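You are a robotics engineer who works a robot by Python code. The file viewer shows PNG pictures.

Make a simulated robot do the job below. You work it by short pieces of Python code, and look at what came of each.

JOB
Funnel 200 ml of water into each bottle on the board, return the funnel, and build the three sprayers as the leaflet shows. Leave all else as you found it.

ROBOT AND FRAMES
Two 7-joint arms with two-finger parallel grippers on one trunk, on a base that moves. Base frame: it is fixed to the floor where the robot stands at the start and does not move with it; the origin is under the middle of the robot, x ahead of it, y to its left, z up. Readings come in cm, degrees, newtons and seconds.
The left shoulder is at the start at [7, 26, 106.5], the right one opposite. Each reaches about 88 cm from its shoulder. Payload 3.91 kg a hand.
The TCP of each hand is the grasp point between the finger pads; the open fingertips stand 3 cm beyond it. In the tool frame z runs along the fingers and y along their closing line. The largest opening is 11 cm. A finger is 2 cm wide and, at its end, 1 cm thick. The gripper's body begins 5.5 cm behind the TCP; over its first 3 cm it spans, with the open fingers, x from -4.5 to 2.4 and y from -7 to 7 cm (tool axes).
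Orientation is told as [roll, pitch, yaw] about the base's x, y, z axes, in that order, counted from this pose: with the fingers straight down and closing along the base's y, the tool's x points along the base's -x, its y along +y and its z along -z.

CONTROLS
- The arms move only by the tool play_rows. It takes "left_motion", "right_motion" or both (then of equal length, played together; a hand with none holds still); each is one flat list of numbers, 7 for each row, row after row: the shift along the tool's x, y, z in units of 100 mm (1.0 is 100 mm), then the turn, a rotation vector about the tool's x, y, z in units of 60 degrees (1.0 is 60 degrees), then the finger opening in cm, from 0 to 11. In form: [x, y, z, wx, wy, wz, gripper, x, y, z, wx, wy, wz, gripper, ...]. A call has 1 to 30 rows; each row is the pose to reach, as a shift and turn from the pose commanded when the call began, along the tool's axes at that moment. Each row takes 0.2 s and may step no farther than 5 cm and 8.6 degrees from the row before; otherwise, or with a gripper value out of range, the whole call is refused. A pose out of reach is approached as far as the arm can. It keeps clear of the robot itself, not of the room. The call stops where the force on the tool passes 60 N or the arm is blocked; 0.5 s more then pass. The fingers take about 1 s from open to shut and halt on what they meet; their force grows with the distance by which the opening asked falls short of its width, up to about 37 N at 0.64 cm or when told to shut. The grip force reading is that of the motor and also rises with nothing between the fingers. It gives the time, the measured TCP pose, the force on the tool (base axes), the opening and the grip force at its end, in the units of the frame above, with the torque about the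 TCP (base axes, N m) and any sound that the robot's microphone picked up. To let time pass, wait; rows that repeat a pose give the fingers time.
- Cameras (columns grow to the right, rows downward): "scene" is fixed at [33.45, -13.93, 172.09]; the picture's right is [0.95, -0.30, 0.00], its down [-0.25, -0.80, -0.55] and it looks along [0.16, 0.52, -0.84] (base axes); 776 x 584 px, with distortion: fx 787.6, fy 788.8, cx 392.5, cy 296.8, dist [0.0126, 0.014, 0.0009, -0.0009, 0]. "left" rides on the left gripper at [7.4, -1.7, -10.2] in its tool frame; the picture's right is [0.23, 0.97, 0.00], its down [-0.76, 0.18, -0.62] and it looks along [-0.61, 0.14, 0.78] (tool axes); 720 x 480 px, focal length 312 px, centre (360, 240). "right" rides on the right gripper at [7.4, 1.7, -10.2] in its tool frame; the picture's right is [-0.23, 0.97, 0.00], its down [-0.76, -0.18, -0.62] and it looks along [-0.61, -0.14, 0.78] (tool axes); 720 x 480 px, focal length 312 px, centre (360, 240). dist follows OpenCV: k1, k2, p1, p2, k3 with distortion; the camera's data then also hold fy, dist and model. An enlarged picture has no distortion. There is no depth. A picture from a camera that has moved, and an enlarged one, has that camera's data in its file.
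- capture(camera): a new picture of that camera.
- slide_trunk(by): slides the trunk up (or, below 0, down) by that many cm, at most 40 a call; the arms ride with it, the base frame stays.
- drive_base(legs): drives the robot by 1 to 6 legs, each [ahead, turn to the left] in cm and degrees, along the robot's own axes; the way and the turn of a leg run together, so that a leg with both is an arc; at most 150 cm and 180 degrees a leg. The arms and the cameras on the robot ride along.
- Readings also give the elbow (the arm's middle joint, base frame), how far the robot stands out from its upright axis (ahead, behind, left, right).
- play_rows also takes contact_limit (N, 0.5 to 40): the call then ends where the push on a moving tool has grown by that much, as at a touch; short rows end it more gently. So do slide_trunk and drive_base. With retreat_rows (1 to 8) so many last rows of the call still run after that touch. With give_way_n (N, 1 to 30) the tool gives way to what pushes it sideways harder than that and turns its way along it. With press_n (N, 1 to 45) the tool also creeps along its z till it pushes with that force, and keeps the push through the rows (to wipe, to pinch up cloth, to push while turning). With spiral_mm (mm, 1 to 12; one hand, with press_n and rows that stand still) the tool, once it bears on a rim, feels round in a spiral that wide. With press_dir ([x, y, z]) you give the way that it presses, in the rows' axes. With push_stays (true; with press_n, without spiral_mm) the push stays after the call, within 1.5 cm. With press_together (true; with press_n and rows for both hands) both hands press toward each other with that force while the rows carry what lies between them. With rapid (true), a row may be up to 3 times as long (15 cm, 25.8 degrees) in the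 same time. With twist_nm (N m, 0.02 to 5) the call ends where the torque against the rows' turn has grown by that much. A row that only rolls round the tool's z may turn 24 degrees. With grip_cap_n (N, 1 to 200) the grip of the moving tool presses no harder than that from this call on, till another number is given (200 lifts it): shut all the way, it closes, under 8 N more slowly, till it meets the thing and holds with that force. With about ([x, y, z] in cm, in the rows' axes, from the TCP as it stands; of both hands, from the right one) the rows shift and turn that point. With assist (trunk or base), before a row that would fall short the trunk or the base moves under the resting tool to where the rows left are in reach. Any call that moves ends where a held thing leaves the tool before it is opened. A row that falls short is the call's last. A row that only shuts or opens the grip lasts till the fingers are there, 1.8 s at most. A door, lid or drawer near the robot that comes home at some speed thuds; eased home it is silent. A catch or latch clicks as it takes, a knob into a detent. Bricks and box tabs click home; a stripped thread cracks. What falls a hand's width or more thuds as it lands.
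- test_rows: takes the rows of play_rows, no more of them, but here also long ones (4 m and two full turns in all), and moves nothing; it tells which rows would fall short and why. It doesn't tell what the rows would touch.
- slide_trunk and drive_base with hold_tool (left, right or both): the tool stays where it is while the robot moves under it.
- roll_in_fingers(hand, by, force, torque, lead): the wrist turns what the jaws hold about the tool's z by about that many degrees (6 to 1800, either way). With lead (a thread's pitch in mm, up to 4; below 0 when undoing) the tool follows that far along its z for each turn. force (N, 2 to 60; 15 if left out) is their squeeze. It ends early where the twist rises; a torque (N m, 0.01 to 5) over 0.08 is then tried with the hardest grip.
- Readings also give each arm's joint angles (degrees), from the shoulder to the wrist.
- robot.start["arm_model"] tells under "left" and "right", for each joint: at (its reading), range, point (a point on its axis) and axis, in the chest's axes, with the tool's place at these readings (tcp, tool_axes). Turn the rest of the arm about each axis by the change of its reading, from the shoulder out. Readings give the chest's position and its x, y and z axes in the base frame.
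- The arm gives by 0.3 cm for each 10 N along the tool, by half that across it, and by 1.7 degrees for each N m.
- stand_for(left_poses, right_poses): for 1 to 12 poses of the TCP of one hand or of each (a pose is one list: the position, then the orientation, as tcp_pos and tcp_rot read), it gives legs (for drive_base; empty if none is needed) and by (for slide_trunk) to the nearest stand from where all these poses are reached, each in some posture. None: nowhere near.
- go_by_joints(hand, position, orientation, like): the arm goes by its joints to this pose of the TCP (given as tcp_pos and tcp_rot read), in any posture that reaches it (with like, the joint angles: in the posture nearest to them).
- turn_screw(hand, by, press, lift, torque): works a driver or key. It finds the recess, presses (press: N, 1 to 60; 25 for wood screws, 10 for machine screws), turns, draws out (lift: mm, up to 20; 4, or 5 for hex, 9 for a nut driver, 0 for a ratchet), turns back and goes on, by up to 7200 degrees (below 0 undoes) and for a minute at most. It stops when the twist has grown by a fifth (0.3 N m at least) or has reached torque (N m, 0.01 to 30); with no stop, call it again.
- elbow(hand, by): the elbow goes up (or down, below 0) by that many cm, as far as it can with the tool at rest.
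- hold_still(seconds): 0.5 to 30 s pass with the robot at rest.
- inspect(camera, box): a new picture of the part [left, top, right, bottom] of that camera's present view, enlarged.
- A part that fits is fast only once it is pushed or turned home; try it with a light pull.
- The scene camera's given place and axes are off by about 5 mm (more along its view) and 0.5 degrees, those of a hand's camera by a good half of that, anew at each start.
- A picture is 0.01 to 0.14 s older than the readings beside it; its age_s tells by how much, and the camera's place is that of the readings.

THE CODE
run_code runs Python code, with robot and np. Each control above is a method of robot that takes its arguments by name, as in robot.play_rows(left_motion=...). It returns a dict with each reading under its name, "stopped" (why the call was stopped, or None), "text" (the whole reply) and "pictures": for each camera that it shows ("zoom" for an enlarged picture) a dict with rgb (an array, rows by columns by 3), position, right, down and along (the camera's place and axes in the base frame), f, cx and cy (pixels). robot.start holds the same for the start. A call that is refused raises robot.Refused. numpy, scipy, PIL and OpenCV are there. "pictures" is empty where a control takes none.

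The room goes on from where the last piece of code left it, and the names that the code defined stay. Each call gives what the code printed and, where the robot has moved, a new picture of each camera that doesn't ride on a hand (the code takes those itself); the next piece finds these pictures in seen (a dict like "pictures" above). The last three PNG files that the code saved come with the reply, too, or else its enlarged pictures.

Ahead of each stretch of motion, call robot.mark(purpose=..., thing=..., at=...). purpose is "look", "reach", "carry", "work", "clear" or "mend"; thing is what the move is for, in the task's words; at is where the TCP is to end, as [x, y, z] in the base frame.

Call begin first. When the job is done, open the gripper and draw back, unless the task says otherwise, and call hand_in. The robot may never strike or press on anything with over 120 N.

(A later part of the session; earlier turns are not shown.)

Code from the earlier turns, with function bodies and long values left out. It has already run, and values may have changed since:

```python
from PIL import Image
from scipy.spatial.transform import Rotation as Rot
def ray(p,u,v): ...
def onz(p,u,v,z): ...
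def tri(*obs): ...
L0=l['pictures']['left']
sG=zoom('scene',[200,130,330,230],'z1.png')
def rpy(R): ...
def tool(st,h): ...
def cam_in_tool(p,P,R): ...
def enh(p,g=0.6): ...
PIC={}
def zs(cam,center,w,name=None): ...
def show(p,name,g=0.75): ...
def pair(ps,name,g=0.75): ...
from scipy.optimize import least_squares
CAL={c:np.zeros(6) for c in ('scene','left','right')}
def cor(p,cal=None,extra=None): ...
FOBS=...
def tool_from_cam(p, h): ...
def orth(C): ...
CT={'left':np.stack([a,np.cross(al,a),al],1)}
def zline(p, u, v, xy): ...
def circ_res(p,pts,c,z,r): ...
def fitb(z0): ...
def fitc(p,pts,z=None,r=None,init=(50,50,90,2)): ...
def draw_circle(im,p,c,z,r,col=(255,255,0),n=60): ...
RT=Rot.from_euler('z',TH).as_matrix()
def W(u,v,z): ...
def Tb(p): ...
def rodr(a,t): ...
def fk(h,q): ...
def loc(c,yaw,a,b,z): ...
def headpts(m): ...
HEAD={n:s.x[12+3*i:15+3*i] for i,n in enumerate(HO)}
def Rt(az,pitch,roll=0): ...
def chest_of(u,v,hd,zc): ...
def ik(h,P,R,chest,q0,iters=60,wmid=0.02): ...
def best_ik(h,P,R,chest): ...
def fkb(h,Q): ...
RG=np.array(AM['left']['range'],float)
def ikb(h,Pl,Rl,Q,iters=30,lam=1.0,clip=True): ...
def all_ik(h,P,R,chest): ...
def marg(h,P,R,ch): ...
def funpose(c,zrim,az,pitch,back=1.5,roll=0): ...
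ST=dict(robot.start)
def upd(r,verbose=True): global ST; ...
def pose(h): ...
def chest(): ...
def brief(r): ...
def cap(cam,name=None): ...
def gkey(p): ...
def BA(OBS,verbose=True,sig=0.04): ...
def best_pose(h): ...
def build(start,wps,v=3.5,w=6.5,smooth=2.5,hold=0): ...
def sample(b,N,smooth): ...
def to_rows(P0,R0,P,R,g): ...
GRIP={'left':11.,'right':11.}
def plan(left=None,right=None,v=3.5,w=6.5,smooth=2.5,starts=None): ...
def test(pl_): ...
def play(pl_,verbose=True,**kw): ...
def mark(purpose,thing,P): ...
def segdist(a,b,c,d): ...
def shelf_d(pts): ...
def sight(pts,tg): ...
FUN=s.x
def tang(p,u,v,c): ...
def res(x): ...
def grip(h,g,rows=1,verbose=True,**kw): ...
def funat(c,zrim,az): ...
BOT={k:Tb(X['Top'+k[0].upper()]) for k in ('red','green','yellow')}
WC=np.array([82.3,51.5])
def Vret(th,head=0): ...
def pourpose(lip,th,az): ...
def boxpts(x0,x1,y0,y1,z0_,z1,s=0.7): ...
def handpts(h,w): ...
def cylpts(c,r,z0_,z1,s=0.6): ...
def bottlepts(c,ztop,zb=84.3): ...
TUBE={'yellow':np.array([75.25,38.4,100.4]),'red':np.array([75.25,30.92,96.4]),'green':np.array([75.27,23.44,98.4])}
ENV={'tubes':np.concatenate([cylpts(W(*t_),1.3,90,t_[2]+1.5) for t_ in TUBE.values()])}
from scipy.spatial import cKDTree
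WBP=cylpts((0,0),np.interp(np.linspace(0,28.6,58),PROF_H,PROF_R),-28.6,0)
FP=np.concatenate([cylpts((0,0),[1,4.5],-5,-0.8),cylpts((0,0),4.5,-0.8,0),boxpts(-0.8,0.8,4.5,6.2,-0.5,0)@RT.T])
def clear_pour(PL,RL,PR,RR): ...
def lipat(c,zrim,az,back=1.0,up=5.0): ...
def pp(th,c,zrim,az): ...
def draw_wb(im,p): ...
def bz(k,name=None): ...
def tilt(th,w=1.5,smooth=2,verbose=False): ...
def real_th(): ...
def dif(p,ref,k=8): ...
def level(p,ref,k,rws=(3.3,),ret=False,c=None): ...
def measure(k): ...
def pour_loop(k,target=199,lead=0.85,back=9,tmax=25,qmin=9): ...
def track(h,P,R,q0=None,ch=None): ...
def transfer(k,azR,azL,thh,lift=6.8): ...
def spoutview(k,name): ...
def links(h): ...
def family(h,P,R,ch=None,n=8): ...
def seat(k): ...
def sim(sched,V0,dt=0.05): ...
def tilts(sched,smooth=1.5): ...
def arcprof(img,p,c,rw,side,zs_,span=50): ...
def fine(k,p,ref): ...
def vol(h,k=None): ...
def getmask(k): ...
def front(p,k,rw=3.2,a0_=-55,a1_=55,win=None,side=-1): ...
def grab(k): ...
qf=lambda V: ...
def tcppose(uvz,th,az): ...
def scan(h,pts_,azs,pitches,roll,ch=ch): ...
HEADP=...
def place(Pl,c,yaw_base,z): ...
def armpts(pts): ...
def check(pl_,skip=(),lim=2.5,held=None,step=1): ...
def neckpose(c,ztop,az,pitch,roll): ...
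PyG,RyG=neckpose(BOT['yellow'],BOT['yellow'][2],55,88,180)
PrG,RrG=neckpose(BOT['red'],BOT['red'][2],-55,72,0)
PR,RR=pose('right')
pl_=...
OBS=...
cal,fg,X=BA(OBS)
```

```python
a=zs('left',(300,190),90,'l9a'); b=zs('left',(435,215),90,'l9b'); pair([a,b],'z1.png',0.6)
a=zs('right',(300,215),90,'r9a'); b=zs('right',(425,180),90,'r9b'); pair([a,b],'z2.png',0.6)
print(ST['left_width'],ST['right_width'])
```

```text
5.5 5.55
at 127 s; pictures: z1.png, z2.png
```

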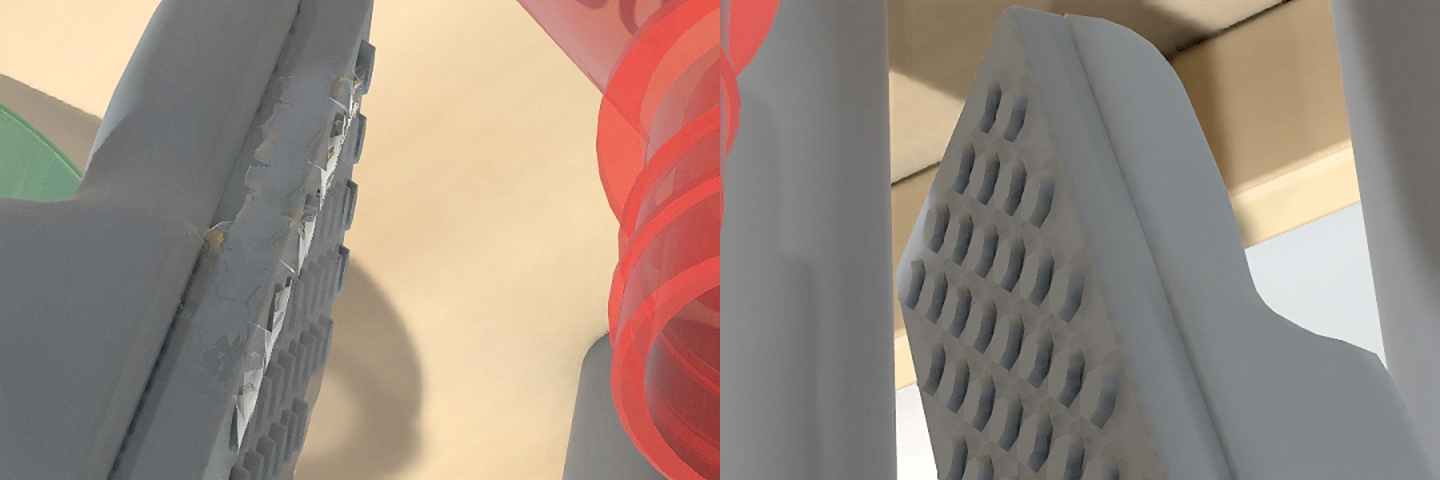

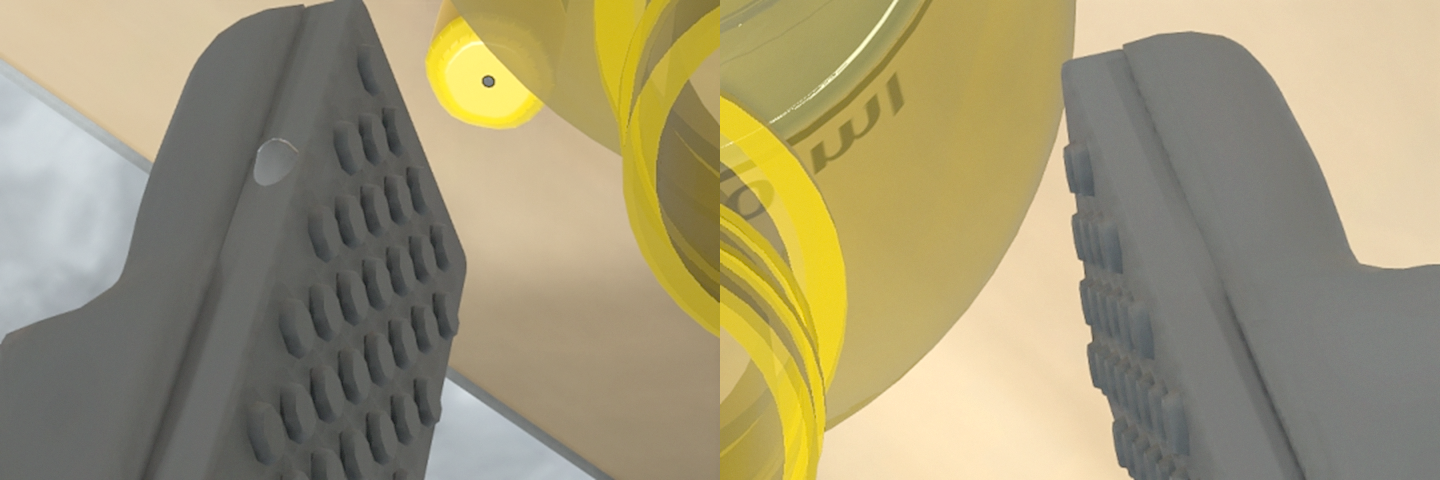

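```python
FOBS=[f if len(f)==7 else f+(11.0,) for f in FOBS]
FOBS+=[(PIC['l9b'],291,3,1,1,'left',5.5),(PIC['l9b'],176,286,-1,1,'left',5.5),(PIC['l9'],263,176.5,1,-1,'left',5.5),
       (PIC['r9a'],361,-3,1,-1,'right',5.52),(PIC['r9a'],468,266,-1,-1,'right',5.52),(PIC['r9b'],341,62,1,1,'right',5.52)]
OBS+=[(PIC['r9a'],488,81,'Ny')]
import inspect as _i
def BA(OBS,verbose=True,sig=0.04,fsig=0.025,EX=None):
    names=sorted({o[3] for o in OBS}); groups=sorted({gkey(o[0]) for o in OBS if o[0]['cam']!='scene'})
    X0={}
    for n in names:
        ob=[(cor(p),u,v) for p,u,v,m in OBS if m==n]
        X0[n]=tri(*ob)[0] if len(ob)>1 else onz(*ob[0],88.5)
    ng=len(groups); gi={g:i for i,g in enumerate(groups)}
    x0=np.concatenate([CAL['scene'],CAL['left'],CAL['right'],[1,5.7,3]]+[X0[n] for n in names]+[np.zeros(6*ng)])
    ob=[]
    for p,u,v,n in OBS:
        o,d=ray(p,u,v); C=orth(np.stack([p['right'],p['down'],p['along']],1)); ob.append((o,C,C.T@d,p['cam'],gi.get(gkey(p),-1),names.index(n)))
    O=np.array([o[0] for o in ob]); Cs=np.array([o[1] for o in ob]); Dc=np.array([o[2] for o in ob]); ci=np.array([['scene','left','right'].index(o[3]) for o in ob]); gI=np.array([o[4] for o in ob]); nI=np.array([o[5] for o in ob])
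    def unpack(x):
        cal={'scene':x[:6],'left':x[6:12],'right':x[12:18]}
        return cal,x[18:21],{n:x[21+3*i:24+3*i] for i,n in enumerate(names)}
    fo=[]
    for p,u,v,sx,sy,h,w in FOBS:
        d=np.array([(u-p['cx'])/p['f'],(v-p['cy'])/p['f'],1]); fo.append((h,d/np.linalg.norm(d),sx,sy,w))
    def res(x):
        cal,fg,X=unpack(x); G=np.vstack([x[21+3*len(names):].reshape(-1,6),np.zeros(6)]); r=[]
        c=x[:18].reshape(3,6)[ci]+G[gI]
        o=O+np.einsum('nij,nj->ni',Cs,c[:,:3]); C2=Cs@Rot.from_rotvec(np.radians(c[:,3:])).as_matrix()
        e=np.einsum('nji,nj->ni',C2,x[21:21+3*len(names)].reshape(-1,3)[nI]-o); e=e-Dc*(e*Dc).sum(1,keepdims=True)
        r+=list((e[:,:2]/sig).ravel())
        TC={h:(np.array([7.4,-1.7 if h=='left' else 1.7,-10.2])+CT[h]@cal[h][:3],CT[h]@Rot.from_rotvec(np.radians(cal[h][3:])).as_matrix()) for h in ('left','right')}
        for h,d,sx,sy,w in fo:
            e=TC[h][1].T@(np.array([sx*fg[0],sy*(fg[1]-(11-w)/2),fg[2]])-TC[h][0]); e=e-d*(e@d); r+=list(e[:2]/fsig)
        r+=list(cal['scene']/[.3,.3,.6,.3,.3,.3]); r+=list(cal['left']/[.17,.17,.35,.17,.17,.17]); r+=list(cal['right']/[.17,.17,.35,.17,.17,.17])
        r+=list((fg-[1,5.6,3])/[.1,.2,.1]); r+=list((G[:-1]/[.06,.06,.06,.08,.08,.08]).ravel())
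        P,R=tool_from_cam(L0,'left'); q=cor(sG,cal); o,d=ray(q,436,542); e=P+R@[0,-fg[1]-0.8,fg[2]-0.2]-o; e=e-d*(e@d)
        r+=[e@q['right']/.1,e@q['down']/.2]
        H=[X[n] for n in ('Hlf','Hlb','Hrb','Hrf')]
        r+=[(H[i][2]-H[0][2])/.02 for i in (1,2,3)]+list((H[0]+H[2]-H[1]-H[3])[:2]/.03)+[(H[1]-H[0])@(H[3]-H[0])/34/.03]
        r+=[(X['Nr'][2]-X['Ny'][2])/.02,(X['Nr'][2]-X['Ng'][2])/.02,(X['HoleR'][2]-X['HoleY'][2])/.02,(X['HoleR'][2]-X['HoleG'][2])/.02]
        return np.array(r)
    s=least_squares(res,x0,loss='soft_l1',f_scale=2)
    cal,fg,X=unpack(s.x)
    cov=np.linalg.pinv(s.jac.T@s.jac); sd=np.sqrt(np.diag(cov))
    print('cost',round(2*s.cost,1),len(s.fun)-len(s.x),'fg',fg.round(2),sd[18:21].round(2))
    for i,c in enumerate(cal): print(c,cal[c].round(2),sd[6*i:6*i+6].round(2))
    if verbose:
        print('; '.join('%s %s'%(n,Tb(X[n]).round(2)) for n in names))
        print('finger res',s.fun[2*len(OBS):2*len(OBS)+2*len(FOBS)].round(1))
    e=np.linalg.norm(s.fun[:2*len(OBS)].reshape(-1,2),axis=1)
    print('bad',[(OBS[i][3],OBS[i][0]['cam'],round(float(e[i]),1)) for i in np.where(e>2)[0]])
    return cal,fg,X
cal,fg,X=BA(OBS); CAL.update(cal)
for h,n in (('left','TopR'),('right','TopY')):
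    P,R=pose(h); print(h,(R.T@(X[n]-P)).round(2), (tool_from_cam(PIC[h[0]+'9'],h)[0]-P).round(2))
```

```text
cost 53.5 90 fg [0.98 5.59 3.01] [0.01 0.02 0.07]
scene [-0.06  0.09 -0.01 -0.51  0.24  0.07] [0.17 0.16 0.15 0.09 0.1  0.08]
left [-0.04 -0.06  0.65 -0.06  0.03 -0.19] [0.04 0.06 0.08 0.13 0.13 0.08]
right [-0.2   0.05  0.36 -0.02  0.02  0.05] [0.03 0.05 0.08 0.09 0.09 0.07]
Blf [40.93 43.34 83.83]; Frb [54.91  6.11 84.7 ]; Frb_in [53.74  7.37 84.64]; Hlb [53.63 41.47 87.76]; Hlf [43.25 41.45 87.76]; HoleG [ 65.02 -18.05  89.77]; HoleR [65.03 -8.82 89.77]; HoleY [65.02  0.39 89.77]; Hrb [53.65  7.43 87.76]; Hrf [43.28  7.43 87.75]; Ng [ 46.44 -17.66  86.79]; Nr [46.48 -1.64 86.8 ]; Ny [46.47 -9.67 86.8 ]; Shelf [ 68.16  -9.99 121.95]; StubG [75.51 23.46 99.51]; StubR [75.48 30.95 97.52]; Tab [49.41 56.63 90.66]; TopG [66.97 17.39 98.29]; TopR [66.47 35.8  96.41]; TopY [ 54.23  -8.29 100.22]
finger res [-0.  -0.1 -0.2  0.3  0.1 -0.1  0.1  0.9 -0.1 -0.4 -0.1 -1.   0.4  0.3
 -0.1  1.  -0.2  0.1  0.  -1.8  0.4  0.1 -0.2 -0.4 -0.2  0.   0.2  0.4]
bad [('Hrf', 'right', 2.2), ('Hlf', 'right', 2.1)]
left [-0.19  0.04  1.68] [ 0.09 -0.04  0.01]
right [0.04 0.11 1.66] [ 0.23 -0.03 -0.18]
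at 127 s; pictures: none, as the robot has not moved
```

```python
def grip2(gl,gr,**kw):
    GRIP['left'],GRIP['right']=gl,gr
    return upd(robot.play_rows(left_motion=[0]*6+[float(gl)],right_motion=[0]*6+[float(gr)],**kw))
z0=83.95
hc=Tb((X['Hlf']+X['Hlb']+X['Hrb']+X['Hrf'])/4); hv=Tb(X['Hlf']+X['Hlb']-X['Hrb']-X['Hrf']); hv/=np.linalg.norm(hv); zH=hc[2]
HOLE={'red':(hc+11.58*hv)[:2],'green':hc[:2],'yellow':(hc-11.58*hv)[:2]}; print(HOLE,zH)
print(Tb(fitc(PIC['s0b'],[(323,400),(350,315),(420,260),(510,239),(600,259),(660,315),(673,365),(650,440),(580,498),(485,524),(400,507),(345,460)],z=zH)[0][:3]),Tb(fitc(PIC['s0a'],[(360,90),(340,165),(280,230),(165,268),(70,247),(10,200),(340,20)],z=zH)[0][:3]))
BOT={k:Tb(X['Top'+k[0].upper()]) for k in ('red','green','yellow')}
r=grip2(0,0,grip_cap_n=22)
HELD={}
for h,k in (('left','red'),('right','yellow')):
    P,R=pose(h); t_=R.T@(W(*BOT[k])-P); t_[1]=0; HELD[h]=dict(k=k,top=t_,R=R,P=P)
def topat(h,c,z): return W(c[0],c[1],z)-HELD[h]['R']@HELD[h]['top']
wp={}
for h,k in (('left','red'),('right','yellow')):
    P=HELD[h]['P']; zt=BOT[k][2]
    wp[h]=[dict(P=P+[0,0,4.5],v=1.6),dict(P=P+[0,0,6.5]+0.25*(topat(h,HOLE[k],zt)-P)),dict(P=topat(h,HOLE[k],zt+6.5)),dict(P=topat(h,HOLE[k],zt+4.8),v=1.2)]
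pl_=plan(**wp,v=2.4,smooth=3.5)
held={h:(bottlepts(W(*BOT[k]),BOT[k][2],z0)-HELD[h]['P'])@HELD[h]['R'] for h,k in (('left','red'),('right','yellow'))}
check(pl_,skip=('red','yellow'),held=held); r=test(pl_)
if 'short' not in r['text'] and min(ST['left_width'],ST['right_width'])>2:
    mark('carry','yellow and red bottles',wp['right'][-1]['P']); r=play(pl_)
    show(cap('left','L10'),'z1.png'); show(cap('right','R10'),'z2.png')
```

```text
{'red': array([48.44098136, 36.02261241]), 'green': array([48.44945376, 24.44261564]), 'yellow': array([48.45792615, 12.86261886])} 87.75866143254144
[48.44479988 36.04683987 87.76      ] [48.45330128 12.90199967 87.76      ]
t 128.1 stopped: None
  left uvz [66.06 36.38 97.95] z [ 0.174 -0.249 -0.953] x [-0.549  0.778 -0.304] w 2.68 gf 21.7 F [-0.8, 1.0, -0.1] T [0.02, -0.02, 0.03] q [94.2, 12.5, -96.1, 81.2, -67.6, 4.3, 92.7]
  right uvz [ 54.26  -8.47 101.73] z [ 0.02   0.033 -0.999] x [0.57  0.821 0.038] w 2.68 gf 21.1 F [-0.3, -0.1, 0.6] T [-0.01, 0.08, 0.02] q [127.7, 59.8, -127.4, 134.5, -72.9, 9.3, -62.3]
   left joints allow a turn about the tool's z of: [290.0, -80.0] / right joints allow a turn about the tool's z of: [230.0, -110.0]
clear {'lheld-holder': (0.8, 17), 'rheld-holder': (0.8, 17)}
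   left margin [ 70.  35.  51.  15.   8. 108.  42.] end q [ 99.  24. -88. 129. -76.  -1. 129.] elbow [ 42.  67. 128.]
   right margin [ 36.  47.  20.   4.   9.  95. 109.] end q [ 126.   24. -112.  138.  -61.   16.  -20.] elbow [ 53. -10. 143.]
18 rows: every row is in reach
t 132.1 stopped: None
  left uvz [ 48.05  36.64 102.63] z [ 0.173 -0.252 -0.952] x [-0.552  0.776 -0.306] w 2.67 gf 21.1 F [-0.8, -0.4, -2.3] T [0.02, 0.02, 0.01] q [103.8, 23.5, -95.4, 129.3, -68.1, -1.3, 129.5]
  right uvz [ 48.27  13.01 106.58] z [ 0.021  0.028 -0.999] x [0.569 0.822 0.035] w 2.68 gf 22.0 F [-0.2, -0.4, -1.6] T [0.03, -0.02, 0.01] q [126.0, 23.0, -111.5, 138.1, -60.6, 15.5, -19.3]
   left joints allow a turn about the tool's z of: [300.0, -40.0] / right joints allow a turn about the tool's z of: [190.0, -150.0]
  err left [ 0.02  0.03 -0.12] [-0.19  0.1   0.14]
  err right [-0.11  0.26  0.05] [-0.28 -0.05  0.09]
at 132 s; pictures: scene, z1.png, z2.png
```

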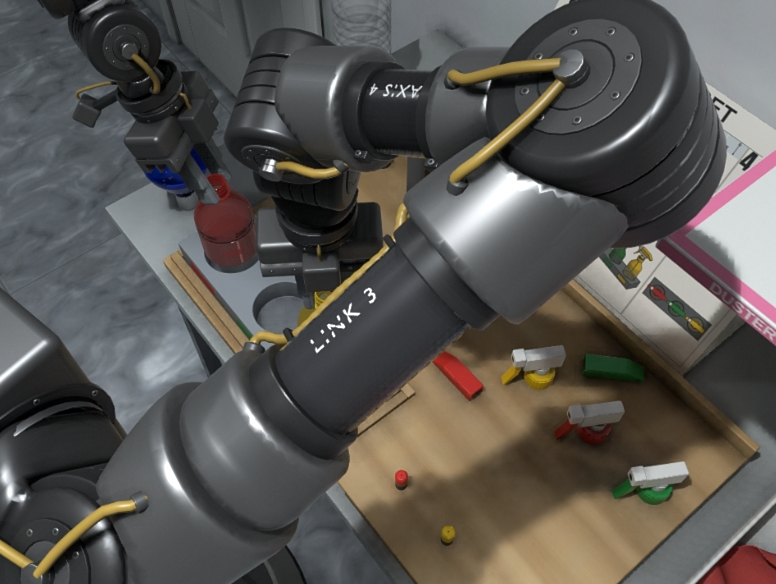

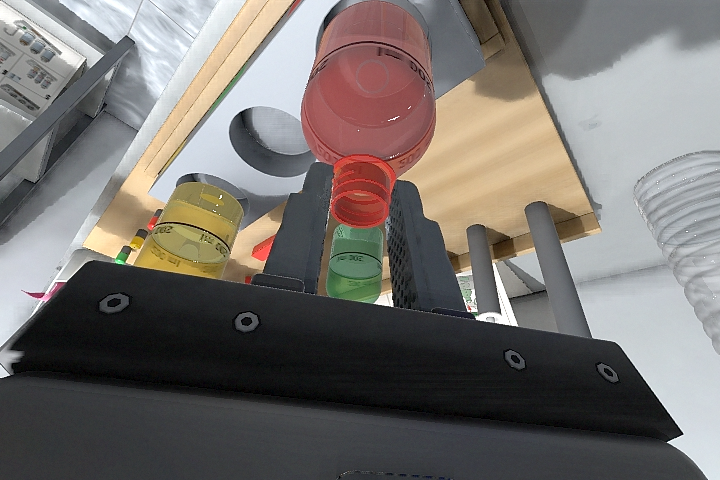

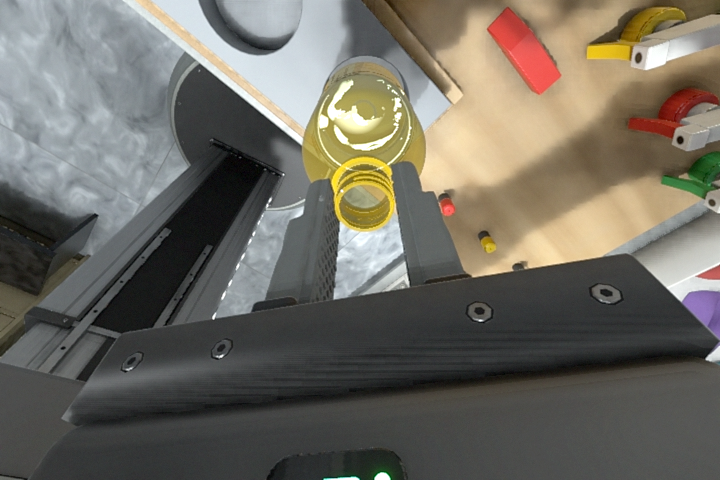

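```python
def bottle_overlay(p,h,hole):
    im=enh(p,0.7).copy(); P,R=pose(h); top=P+R@HELD[h]['top']; ax=R@HELD[h]['R'].T@np.array([0,0,1.]); Hh=BOT[HELD[h]['k']][2]-z0
    for d_,rr,col in ((0,1.29,(255,255,0)),(Hh-5.3,3.62,(255,255,0)),(Hh-0.3,3.55,(0,255,0))):
        c=top-d_*ax; draw_circle(im,p,c,c[2],rr,col)
    draw_circle(im,p,W(*hole,0),zH,3.85,(255,0,255)); print(h,'base',Tb(top-Hh*ax).round(2),hole.round(2))
    return im
Image.fromarray(bottle_overlay(zs('left',(375,110),330),'left',HOLE['red'])).save('z1.png')
Image.fromarray(bottle_overlay(zs('right',(365,140),300),'right',HOLE['yellow'])).save('z2.png')
a=bottle_overlay(zs('scene',(228,232),130),'left',HOLE['red']); b=bottle_overlay(zs('left',(195,220),160),'right',HOLE['yellow'])
Image.fromarray(np.hstack([a[60:540,150:650],b])).save('z3.png')
```

```text
left base [48.44 36.01 88.63] [48.44 36.02]
right base [48.36 13.03 88.8 ] [48.46 12.86]
left base [48.44 36.01 88.63] [48.44 36.02]
right base [48.36 13.03 88.8 ] [48.46 12.86]
at 132 s; pictures: z1.png, z2.png, z3.png
```

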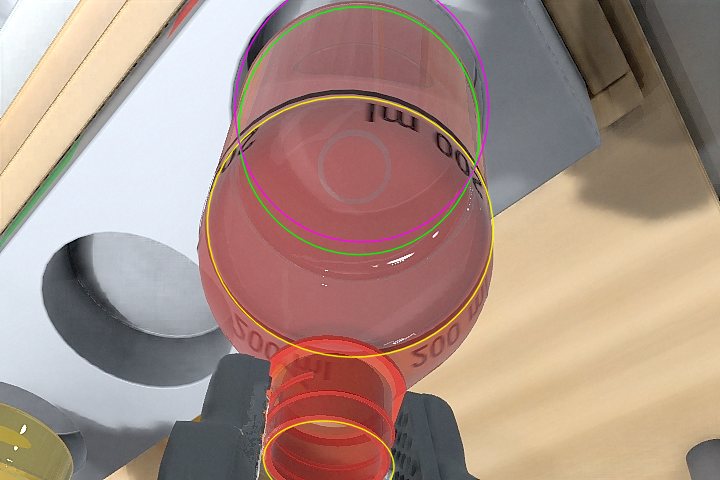

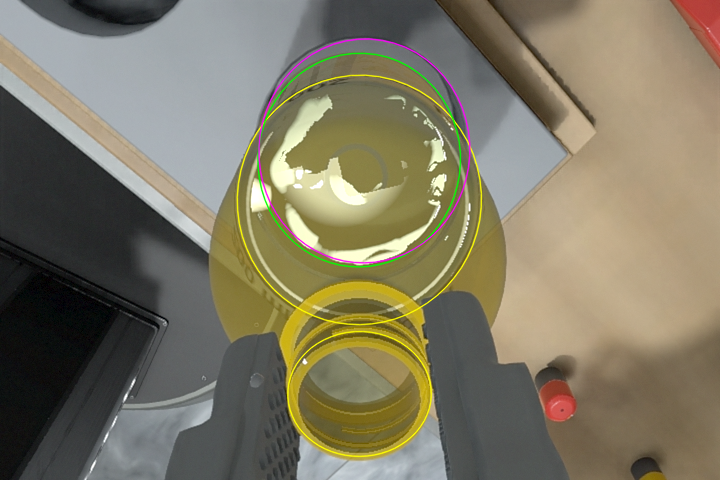

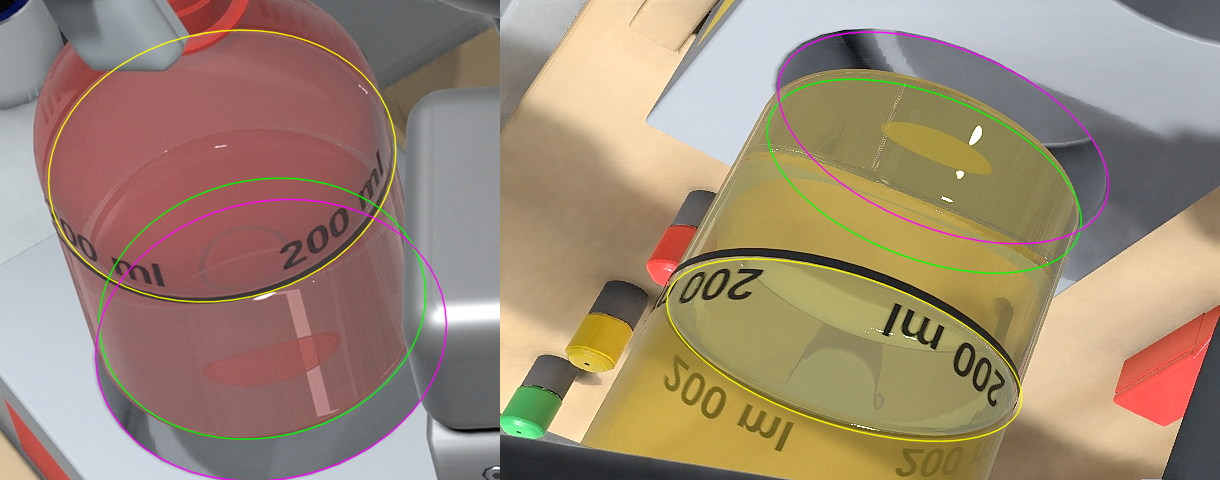

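```python
wp={}
for h,k in (('left','red'),('right','yellow')):
    zt=BOT[k][2]+0.4
    wp[h]=[dict(P=topat(h,HOLE[k],zt+3.7),R=HELD[h]['R'],n=1.5),dict(P=topat(h,HOLE[k],zt+0.6),n=6),dict(P=topat(h,HOLE[k],zt-0.6),n=6)]
pl_=plan(**wp,smooth=1)
mark('carry','yellow and red bottles',wp['right'][-1]['P']); r=play(pl_,contact_limit=12)
for h in ('left','right'):
    P,R=pose(h); top=P+R@HELD[h]['top']; print(h,Tb(top).round(2),'base z',round(top[2]-(BOT[HELD[h]['k']][2]-z0),2))
```

```text
t 135.4 stopped: stopped in row 14 (right hand): the force on the tool changed by as much as was asked; the commanded pose now lies on the row's line, as far along as the tool got
  left uvz [47.94 36.47 98.55] z [ 0.179 -0.25  -0.952] x [-0.549  0.778 -0.307] w 2.67 gf 21.3 F [0.9, 0.2, 0.4] T [-0.01, -0.05, 0.01] q [98.6, 22.9, -98.1, 128.4, -67.2, -7.7, 127.2]
  right uvz [ 48.45  12.68 102.48] z [ 0.017  0.031 -0.999] x [0.569 0.822 0.035] w 2.68 gf 20.9 F [-1.0, 0.1, 0.4] T [0.02, -0.06, 0.0] q [120.3, 22.0, -114.8, 138.3, -60.2, 7.7, -19.9]
   left joints allow a turn about the tool's z of: [300.0, -40.0] / right joints allow a turn about the tool's z of: [190.0, -150.0] / stopped in row 14 (right hand): the force on the tool changed by as much as was asked; the commanded pose now lies on the row's line, as far along as the tool got
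  err left [-0.09 -0.14  0.8 ] [-0.05 -0.27  0.06]
  err right [ 0.07 -0.07  0.95] [-0.11  0.2   0.1 ]
left [48.36 35.88 97.01] base z 84.55
right [ 48.52  12.79 100.97] base z 84.7
at 135 s; pictures: scene
```

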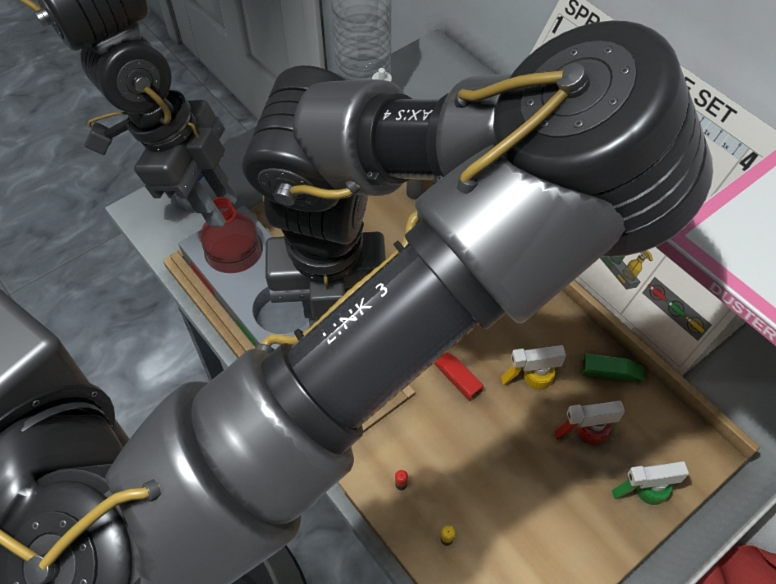

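```python
pf=[(120,215),(135,255),(165,283),(200,294),(225,287)]; pg=[(310,230),(325,267),(350,287),(380,292),(410,278),(428,252)]; pr_=[(505,255),(520,280),(550,291),(585,283),(612,255),(623,222)]
def res(x):
    r=circ_res(PIC['r1h'],pf,W(*HOLE['yellow'],0)[:2],x[0],x[1])+circ_res(PIC['r1h'],pg,W(*HOLE['green'],0)[:2],x[0],x[1])+circ_res(PIC['r1h'],pr_,W(*HOLE['red'],0)[:2],x[0],x[1])
    r+=circ_res(PIC['s0b'],[(355,465),(385,397),(450,348),(540,330),(620,350),(665,385)],W(*HOLE['red'],0)[:2],x[0],x[1])
    r+=circ_res(PIC['s0a'],[(2,135),(40,70),(100,22),(180,4),(260,20),(320,62),(352,115)],W(*HOLE['yellow'],0)[:2],x[0],x[1])
    return r
s=least_squares(res,[84.4,3.8]); print('floor z, r',s.x.round(2),np.std(s.fun).round(3))
Image.fromarray(bottle_overlay(zs('left',(375,110),330),'left',HOLE['red'])).save('z1.png')
Image.fromarray(bottle_overlay(zs('left',(190,160),160),'right',HOLE['yellow'])).save('z2.png')
show(zs('left',(270,100),140),'z3.png')
```

```text
floor z, r [84.54  3.73] 0.119
left base [48.42 35.87 84.55] [48.44 36.02]
right base [48.47 12.76 84.7 ] [48.46 12.86]
at 135 s; pictures: z1.png, z2.png, z3.png
```

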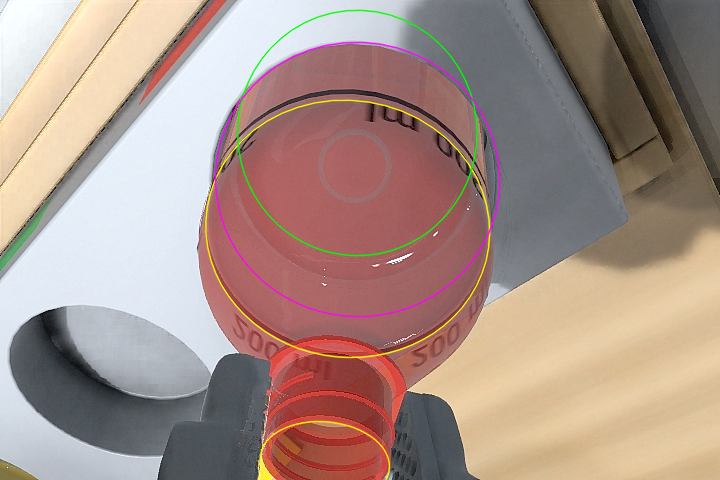

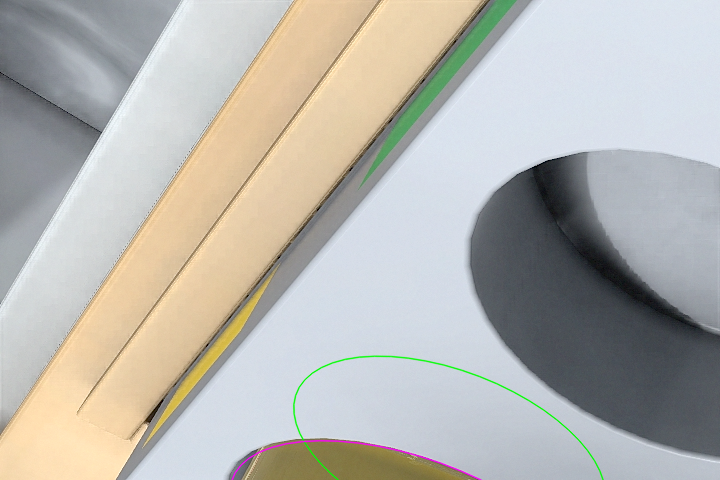

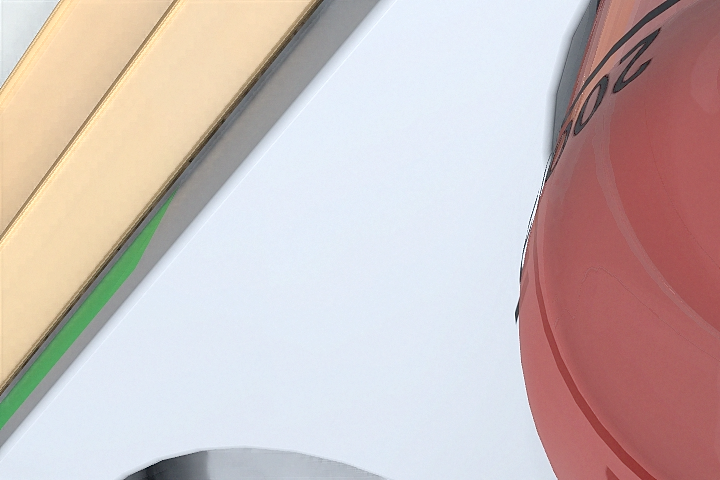

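```python
def rel(moves,n,hold=0,verbose=True,**kw):
    """moves: hand -> shift in base axes (cm), from the commanded pose"""
    args={}
    for h,d in moves.items():
        R=pose(h)[1]; rows=[]
        for f in list(np.arange(1,n+1)/n)+[1]*hold: rows+=[float(x) for x in R.T@np.array(d,float)*f/10]+[0,0,0,float(GRIP[h])]
        args[h+'_motion']=rows
    return upd(robot.play_rows(**args,**kw),verbose)
mark('work','press the bottles home in the holder',pose('right')[0])
r=rel({'left':[0,0,-0.65],'right':[0,0,-0.7]},3,hold=2)
r=rel({'left':[0,0,0.95],'right':[0,0,1.0]},4,hold=3)
```

```text
t 136.5 stopped: None
  left uvz [47.91 36.48 98.54] z [ 0.181 -0.253 -0.951] x [-0.549  0.776 -0.311] w 2.67 gf 20.9 F [1.3, 1.4, 14.8] T [-0.01, 0.05, 0.01] q [98.3, 23.1, -98.1, 128.2, -67.1, -8.0, 126.9]
  right uvz [ 48.41  12.7  102.43] z [ 0.024  0.034 -0.999] x [0.57  0.82  0.042] w 2.68 gf 21.3 F [2.2, -0.5, 19.6] T [0.01, -0.08, -0.02] q [119.9, 21.9, -114.8, 138.2, -60.4, 7.2, -19.8]
   left joints allow a turn about the tool's z of: [300.0, -40.0] / right joints allow a turn about the tool's z of: [190.0, -150.0]
t 138.2 stopped: None
  left uvz [48.01 36.46 98.81] z [ 0.18  -0.247 -0.952] x [-0.546  0.78  -0.306] w 2.67 gf 21.0 F [0.2, 0.2, -2.8] T [0.03, 0.03, 0.02] q [98.9, 22.8, -97.8, 128.6, -67.5, -7.5, 127.6]
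  right uvz [ 48.49  12.7  102.67] z [ 0.017  0.031 -0.999] x [0.57  0.821 0.035] w 2.68 gf 21.3 F [0.4, -0.4, -2.6] T [-0.03, 0.0, 0.0] q [120.5, 22.2, -114.4, 138.1, -60.5, 8.4, -20.0]
   left joints allow a turn about the tool's z of: [300.0, -40.0] / right joints allow a turn about the tool's z of: [190.0, -150.0]
at 138 s; pictures: scene
```

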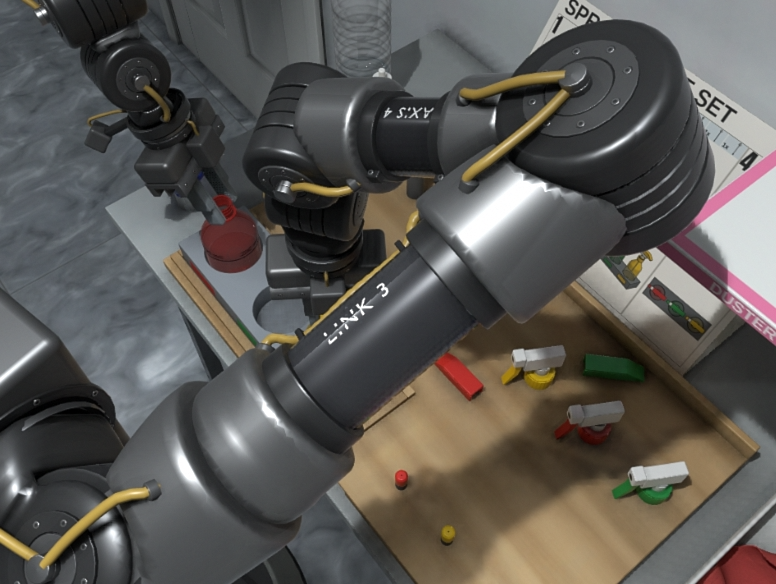

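```python
mark('carry','yellow and red bottles',pose('right')[0]-[0,0,0.3])
r=rel({'left':[0,0,-0.35],'right':[0,0,-0.35]},2,verbose=False)
mark('clear','yellow and red bottles',pose('right')[0]+[0,0,5])
r=grip2(5,5.5)
ZB=84.55
def seated(k): return np.array([*HOLE[k],ZB+BOT0[k][2]-z0])
BOT0=dict(BOT)
for k in ('red','yellow'): BOT[k]=seated(k); ENV[k]=bottlepts(W(*BOT[k]),BOT[k][2],ZB)
ENV['green']=bottlepts(W(*BOT['green']),BOT['green'][2],z0)
STUB={'red':Tb(X['StubR']),'green':Tb(X['StubG'])}; STUB['yellow']=2*STUB['red']-STUB['green']; STUB['yellow'][2]=STUB['green'][2]+2
print(STUB, Tb(onz(cor(PIC['s_tubes']),305,43,STUB['yellow'][2])), 'flange',zline(PIC['s_tubes'],305,80,W(*STUB['yellow'])))
for k in STUB: ENV['tube_'+k]=np.concatenate([cylpts(W(*STUB[k]),1.3,85,STUB[k][2]-1.4),cylpts(W(*STUB[k]),.43,STUB[k][2]-1.4,STUB[k][2],.3)])
def stubpose(k,az,pitch,roll=0):
    R=Rt(az,pitch,roll); ztip=STUB[k][2]-1.4+0.12+np.cos(np.radians(pitch))
    return W(STUB[k][0],STUB[k][1],ztip+0.5*np.sin(np.radians(pitch)))-2.5*R[:,2],R
PgG,RgG=neckpose(BOT['green'],BOT['green'][2]-0.1,45,86,180); Pt,Rt_=stubpose('yellow',-50,72)
PL,RL=pose('left'); PR,RR=pose('right')
pl_=plan(right=[dict(P=PR+[0,0,5],v=2),dict(P=PgG+[0,0,7],R=RgG,g=5.5),dict(P=PgG,v=1.6)],
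         left=[dict(P=PL-5*RL[:,2],v=2),dict(P=Pt-6*Rt_[:,2]+W(-5,0,1),R=Rt_,g=3.5),dict(P=Pt-3.0*Rt_[:,2],v=2)],smooth=3)
check(pl_); r=test(pl_)
```

```text
t 139.7 stopped: None
  left uvz [48.13 36.52 98.45] z [ 0.18  -0.247 -0.952] x [-0.546  0.78  -0.306] w 4.97 gf 0.1 F [0.4, 0.0, -1.3] T [0.02, -0.02, 0.0] q [98.5, 22.7, -98.0, 128.5, -67.5, -8.0, 127.4]
  right uvz [ 48.54  12.59 102.36] z [ 0.017  0.033 -0.999] x [0.572 0.82  0.037] w 5.48 gf 0.0 F [-0.1, 0.2, 0.4] T [0.01, 0.0, 0.0] q [119.8, 22.2, -114.7, 138.2, -60.5, 7.6, -20.1]
   left joints allow a turn about the tool's z of: [300.0, -40.0] / right joints allow a turn about the tool's z of: [190.0, -150.0]
{'red': array([75.48126599, 30.94975046, 97.51605456]), 'green': array([75.51351917, 23.45520069, 99.50773358]), 'yellow': array([ 75.44901282,  38.44430023, 101.50773358])} [ 75.51437532  38.50696833 101.50773358] flange (np.float64(100.21974108615049), np.float64(0.001418511953844423))
clear {'lh-red': (1.2, 1), 'rh-yellow': (1.2, 0), 'rh-green': (1.3, 15)}
   left margin [62. 26. 39. 14. 14. 89. 43.] end q [ 105.    3. -108.   53.  -67.   26.   83.] elbow [ 46.  54. 131.]
   right margin [ 45.  40.  25.   6.  21.  93. 127.] end q [ 112.   17. -122.   96.  -60.   16.  -44.] elbow [ 57.  -5. 135.]
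16 rows: every row is in reach
at 140 s; pictures: scene
```

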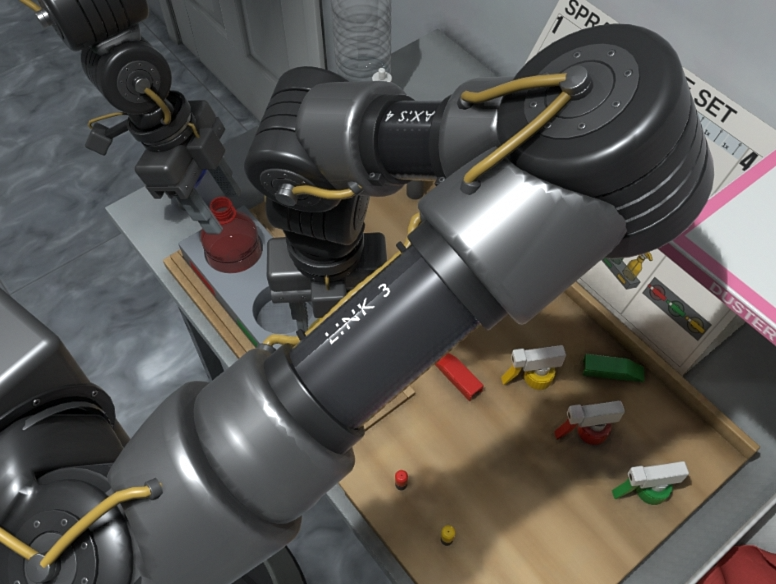

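```python
mark('reach','green bottle and dip tube',PgG)
r=play(pl_)
show(zs('left',(350,170),300,'l11'),'z1.png'); show(zs('right',(370,190),360,'r11'),'z2.png')
```

```text
t 143.4 stopped: None
  left uvz [ 74.31  39.71 106.25] z [ 0.197 -0.238 -0.951] x [-0.606  0.733 -0.309] w 3.46 gf 0.1 F [-0.4, -0.9, -0.1] T [-0.01, 0.01, -0.02] q [104.7, 3.3, -106.5, 52.7, -67.4, 24.7, 82.5]
  right uvz [66.84 17.41 99.48] z [ 0.046  0.048 -0.998] x [0.704 0.707 0.066] w 5.48 gf 0.0 F [-0.6, -0.3, -0.3] T [0.0, -0.01, -0.03] q [112.3, 16.5, -122.8, 95.4, -59.3, 16.2, -44.2]
   left joints allow a turn about the tool's z of: [290.0, -100.0] / right joints allow a turn about the tool's z of: [220.0, -130.0]
  err left [-0.05 -0.03  0.01] [-0.  -0.  -0.4]
  err right [-0.03  0.13 -0.02] [-0.07  0.21  0.11]
at 143 s; pictures: scene, z1.png, z2.png
```

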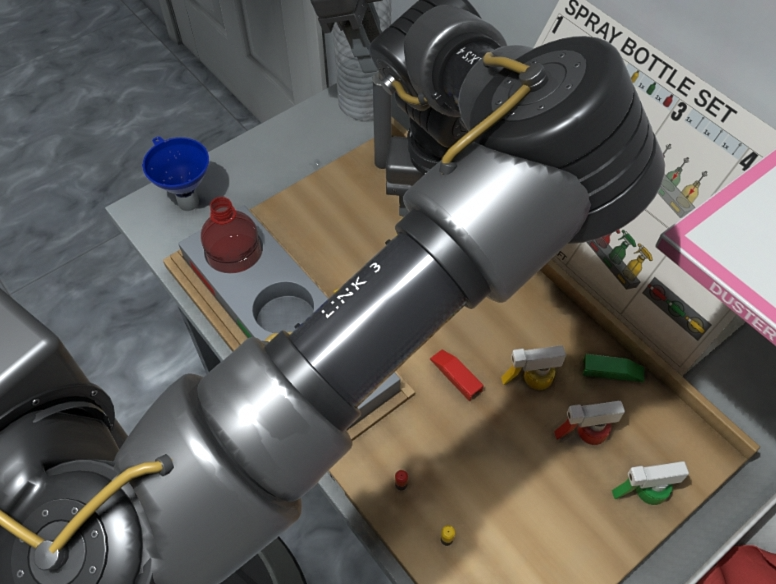

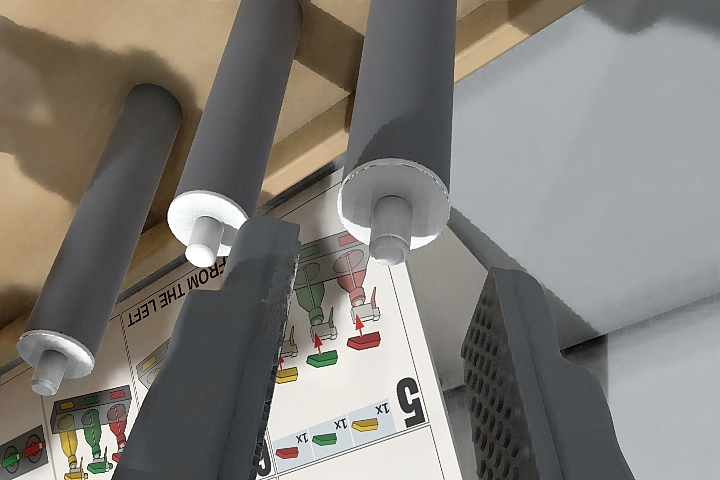

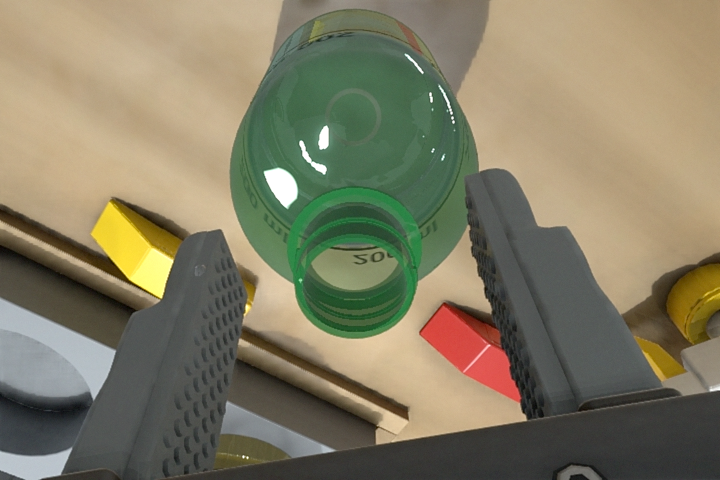

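```python
OBS+=[(PIC['l11'],390,251,'StubY'),(PIC['s_tubes'],305,43,'StubY'),(PIC['l11'],200,254,'StubR'),(PIC['l11'],43,387,'StubG'),(PIC['r11'],356,285,'TopG'),
(PIC['l11'],393,204,'FlY'),(PIC['s_tubes'],305,80,'FlY'),(PIC['l11'],208,221,'FlR'),(PIC['s_tubes'],467,327,'FlR'),(PIC['r1t'],354,344,'FlR'),(PIC['l11'],56,354,'FlG'),(PIC['s_tubes'],643,431,'FlG'),(PIC['r1t'],211,373,'FlG')]
cal,fg,X=BA(OBS); CAL.update(cal)
P,R=pose('right'); print((R.T@(X['TopG']-P)).round(2))
```

```text
cost 61.4 104 fg [0.98 5.58 3.03] [0.01 0.02 0.07]
scene [-0.06  0.07  0.01 -0.53  0.23  0.07] [0.16 0.16 0.13 0.09 0.1  0.08]
left [-0.04 -0.08  0.67 -0.09  0.02 -0.18] [0.04 0.06 0.08 0.13 0.13 0.08]
right [-0.21  0.04  0.38  0.    0.02  0.04] [0.03 0.05 0.08 0.09 0.09 0.07]
Blf [40.91 43.35 83.8 ]; FlG [75.52 23.48 98.08]; FlR [75.46 30.99 96.12]; FlY [ 75.46  38.5  100.13]; Frb [54.9   6.12 84.66]; Frb_in [53.73  7.38 84.61]; Hlb [53.61 41.48 87.73]; Hlf [43.23 41.45 87.73]; HoleG [ 65.02 -18.04  89.73]; HoleR [65.03 -8.81 89.73]; HoleY [65.02  0.41 89.73]; Hrb [53.64  7.44 87.73]; Hrf [43.27  7.43 87.72]; Ng [ 46.44 -17.65  86.76]; Nr [46.48 -1.63 86.76]; Ny [46.46 -9.66 86.77]; Shelf [ 68.17  -9.98 121.91]; StubG [75.52 23.47 99.46]; StubR [75.49 30.98 97.44]; StubY [ 75.49  38.49 101.52]; Tab [49.4  56.64 90.63]; TopG [66.93 17.39 98.3 ]; TopR [66.45 35.81 96.38]; TopY [ 54.23  -8.28 100.19]
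finger res [-0.  -0.1 -0.2  0.3  0.2 -0.2  0.1  0.8 -0.1 -0.4 -0.1 -0.9  0.5  0.3
 -0.   1.1 -0.2  0.1  0.  -1.8  0.4  0.1 -0.1 -0.4 -0.2  0.   0.2  0.4]
bad [('Hrf', 'right', 2.2), ('Hlf', 'right', 2.1)]
[-0.02  0.08  1.18]
at 143 s; pictures: none, as the robot has not moved
```

```python
STUB={k:Tb(X['Stub'+k[0].upper()]) for k in ('red','green','yellow')}; FL={k:Tb(X['Fl'+k[0].upper()]) for k in ('red','green','yellow')}
def stubpose(k,az,pitch,roll=0):
    R=Rt(az,pitch,roll); ztip=FL[k][2]+0.14+np.cos(np.radians(pitch))
    return W(STUB[k][0],STUB[k][1],ztip+0.5*np.sin(np.radians(pitch)))-2.5*R[:,2],R
BOT['green']=Tb(X['TopG']); BOT0['green']=BOT['green'].copy()
r=grip('right',0,grip_cap_n=22,verbose=False); print(ST['right_width'])
P,R=pose('right'); t_=R.T@(W(*BOT['green'])-P); t_[1]=0; HELD['right']=dict(k='green',top=t_,R=R,P=P)
zt=BOT['green'][2]; h='right'; k='green'
Pt,Rt_=stubpose('yellow',-50,72)
pl_=plan(right=[dict(P=P+[0,0,4.5],v=1.6),dict(P=P+[0,0,6.3]+0.25*(topat(h,HOLE[k],zt)-P)),dict(P=topat(h,HOLE[k],zt+6.3)),dict(P=topat(h,HOLE[k],zt+4.8),v=1.2)],left=[dict(n=6),dict(P=Pt,R=Rt_,n=6)],v=2.4,smooth=3.5)
check(pl_,skip=('green',),held={'right':(ENV['green']-P)@R}); r=test(pl_)
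if 'short' not in r['text'] and ST['right_width']>2:
    mark('carry','green bottle',pl_['right'][2][-1]); r=play(pl_)
    Image.fromarray(bottle_overlay(zs('right',(365,140),300),'right',HOLE['green'])).save('z2.png'); show(zs('left',(360,200),200,'l12'),'z1.png')
    P,R=pose('left'); print('stub in tool',(R.T@(W(*STUB['yellow'])-P)).round(2),(R.T@(W(*FL['yellow'])-P)).round(2))
```

```text
2.7
clear {'lh-tube_yellow': (0.8, 15), 'rheld-holder': (0.8, 15)}
   left margin [65. 24. 39. 48. 17. 90. 90.] end q [ 102.    1. -108.   50.  -65.   24.   82.] elbow [ 47.  53. 129.]
   right margin [ 50.  29.  24.  20.  21.  96. 128.] end q [ 119.    6. -108.  124.  -62.   12.   -5.] elbow [ 54.   2. 140.]
16 rows: every row is in reach
t 148.6 stopped: None
  left uvz [ 75.15  39.11 103.45] z [ 0.2  -0.24 -0.95] x [-0.613  0.726 -0.312] w 3.46 gf 0.0 F [0.2, 0.4, 0.1] T [0.01, 0.0, 0.01] q [101.8, 1.5, -107.5, 49.7, -65.5, 23.8, 82.0]
  right uvz [ 48.37  24.43 104.34] z [ 0.052  0.052 -0.997] x [0.704 0.706 0.073] w 2.7 gf 22.4 F [-0.1, -0.4, -3.2] T [-0.01, 0.0, -0.01] q [118.9, 6.3, -107.3, 123.7, -62.1, 12.3, -5.3]
   left joints allow a turn about the tool's z of: [290.0, -110.0] / right joints allow a turn about the tool's z of: [170.0, -170.0]
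  err left [0.15 0.03 0.02] [-0.21 -0.06  0.17]
  err right [-0.01  0.06  0.03] [ 0. -0. -0.]
right base [48.44 24.5  88.78] [48.45 24.44]
stub in tool [-0.06 -0.13  2.05] [ 0.41 -0.15  3.36]
at 149 s; pictures: scene, z2.png, z1.png
```

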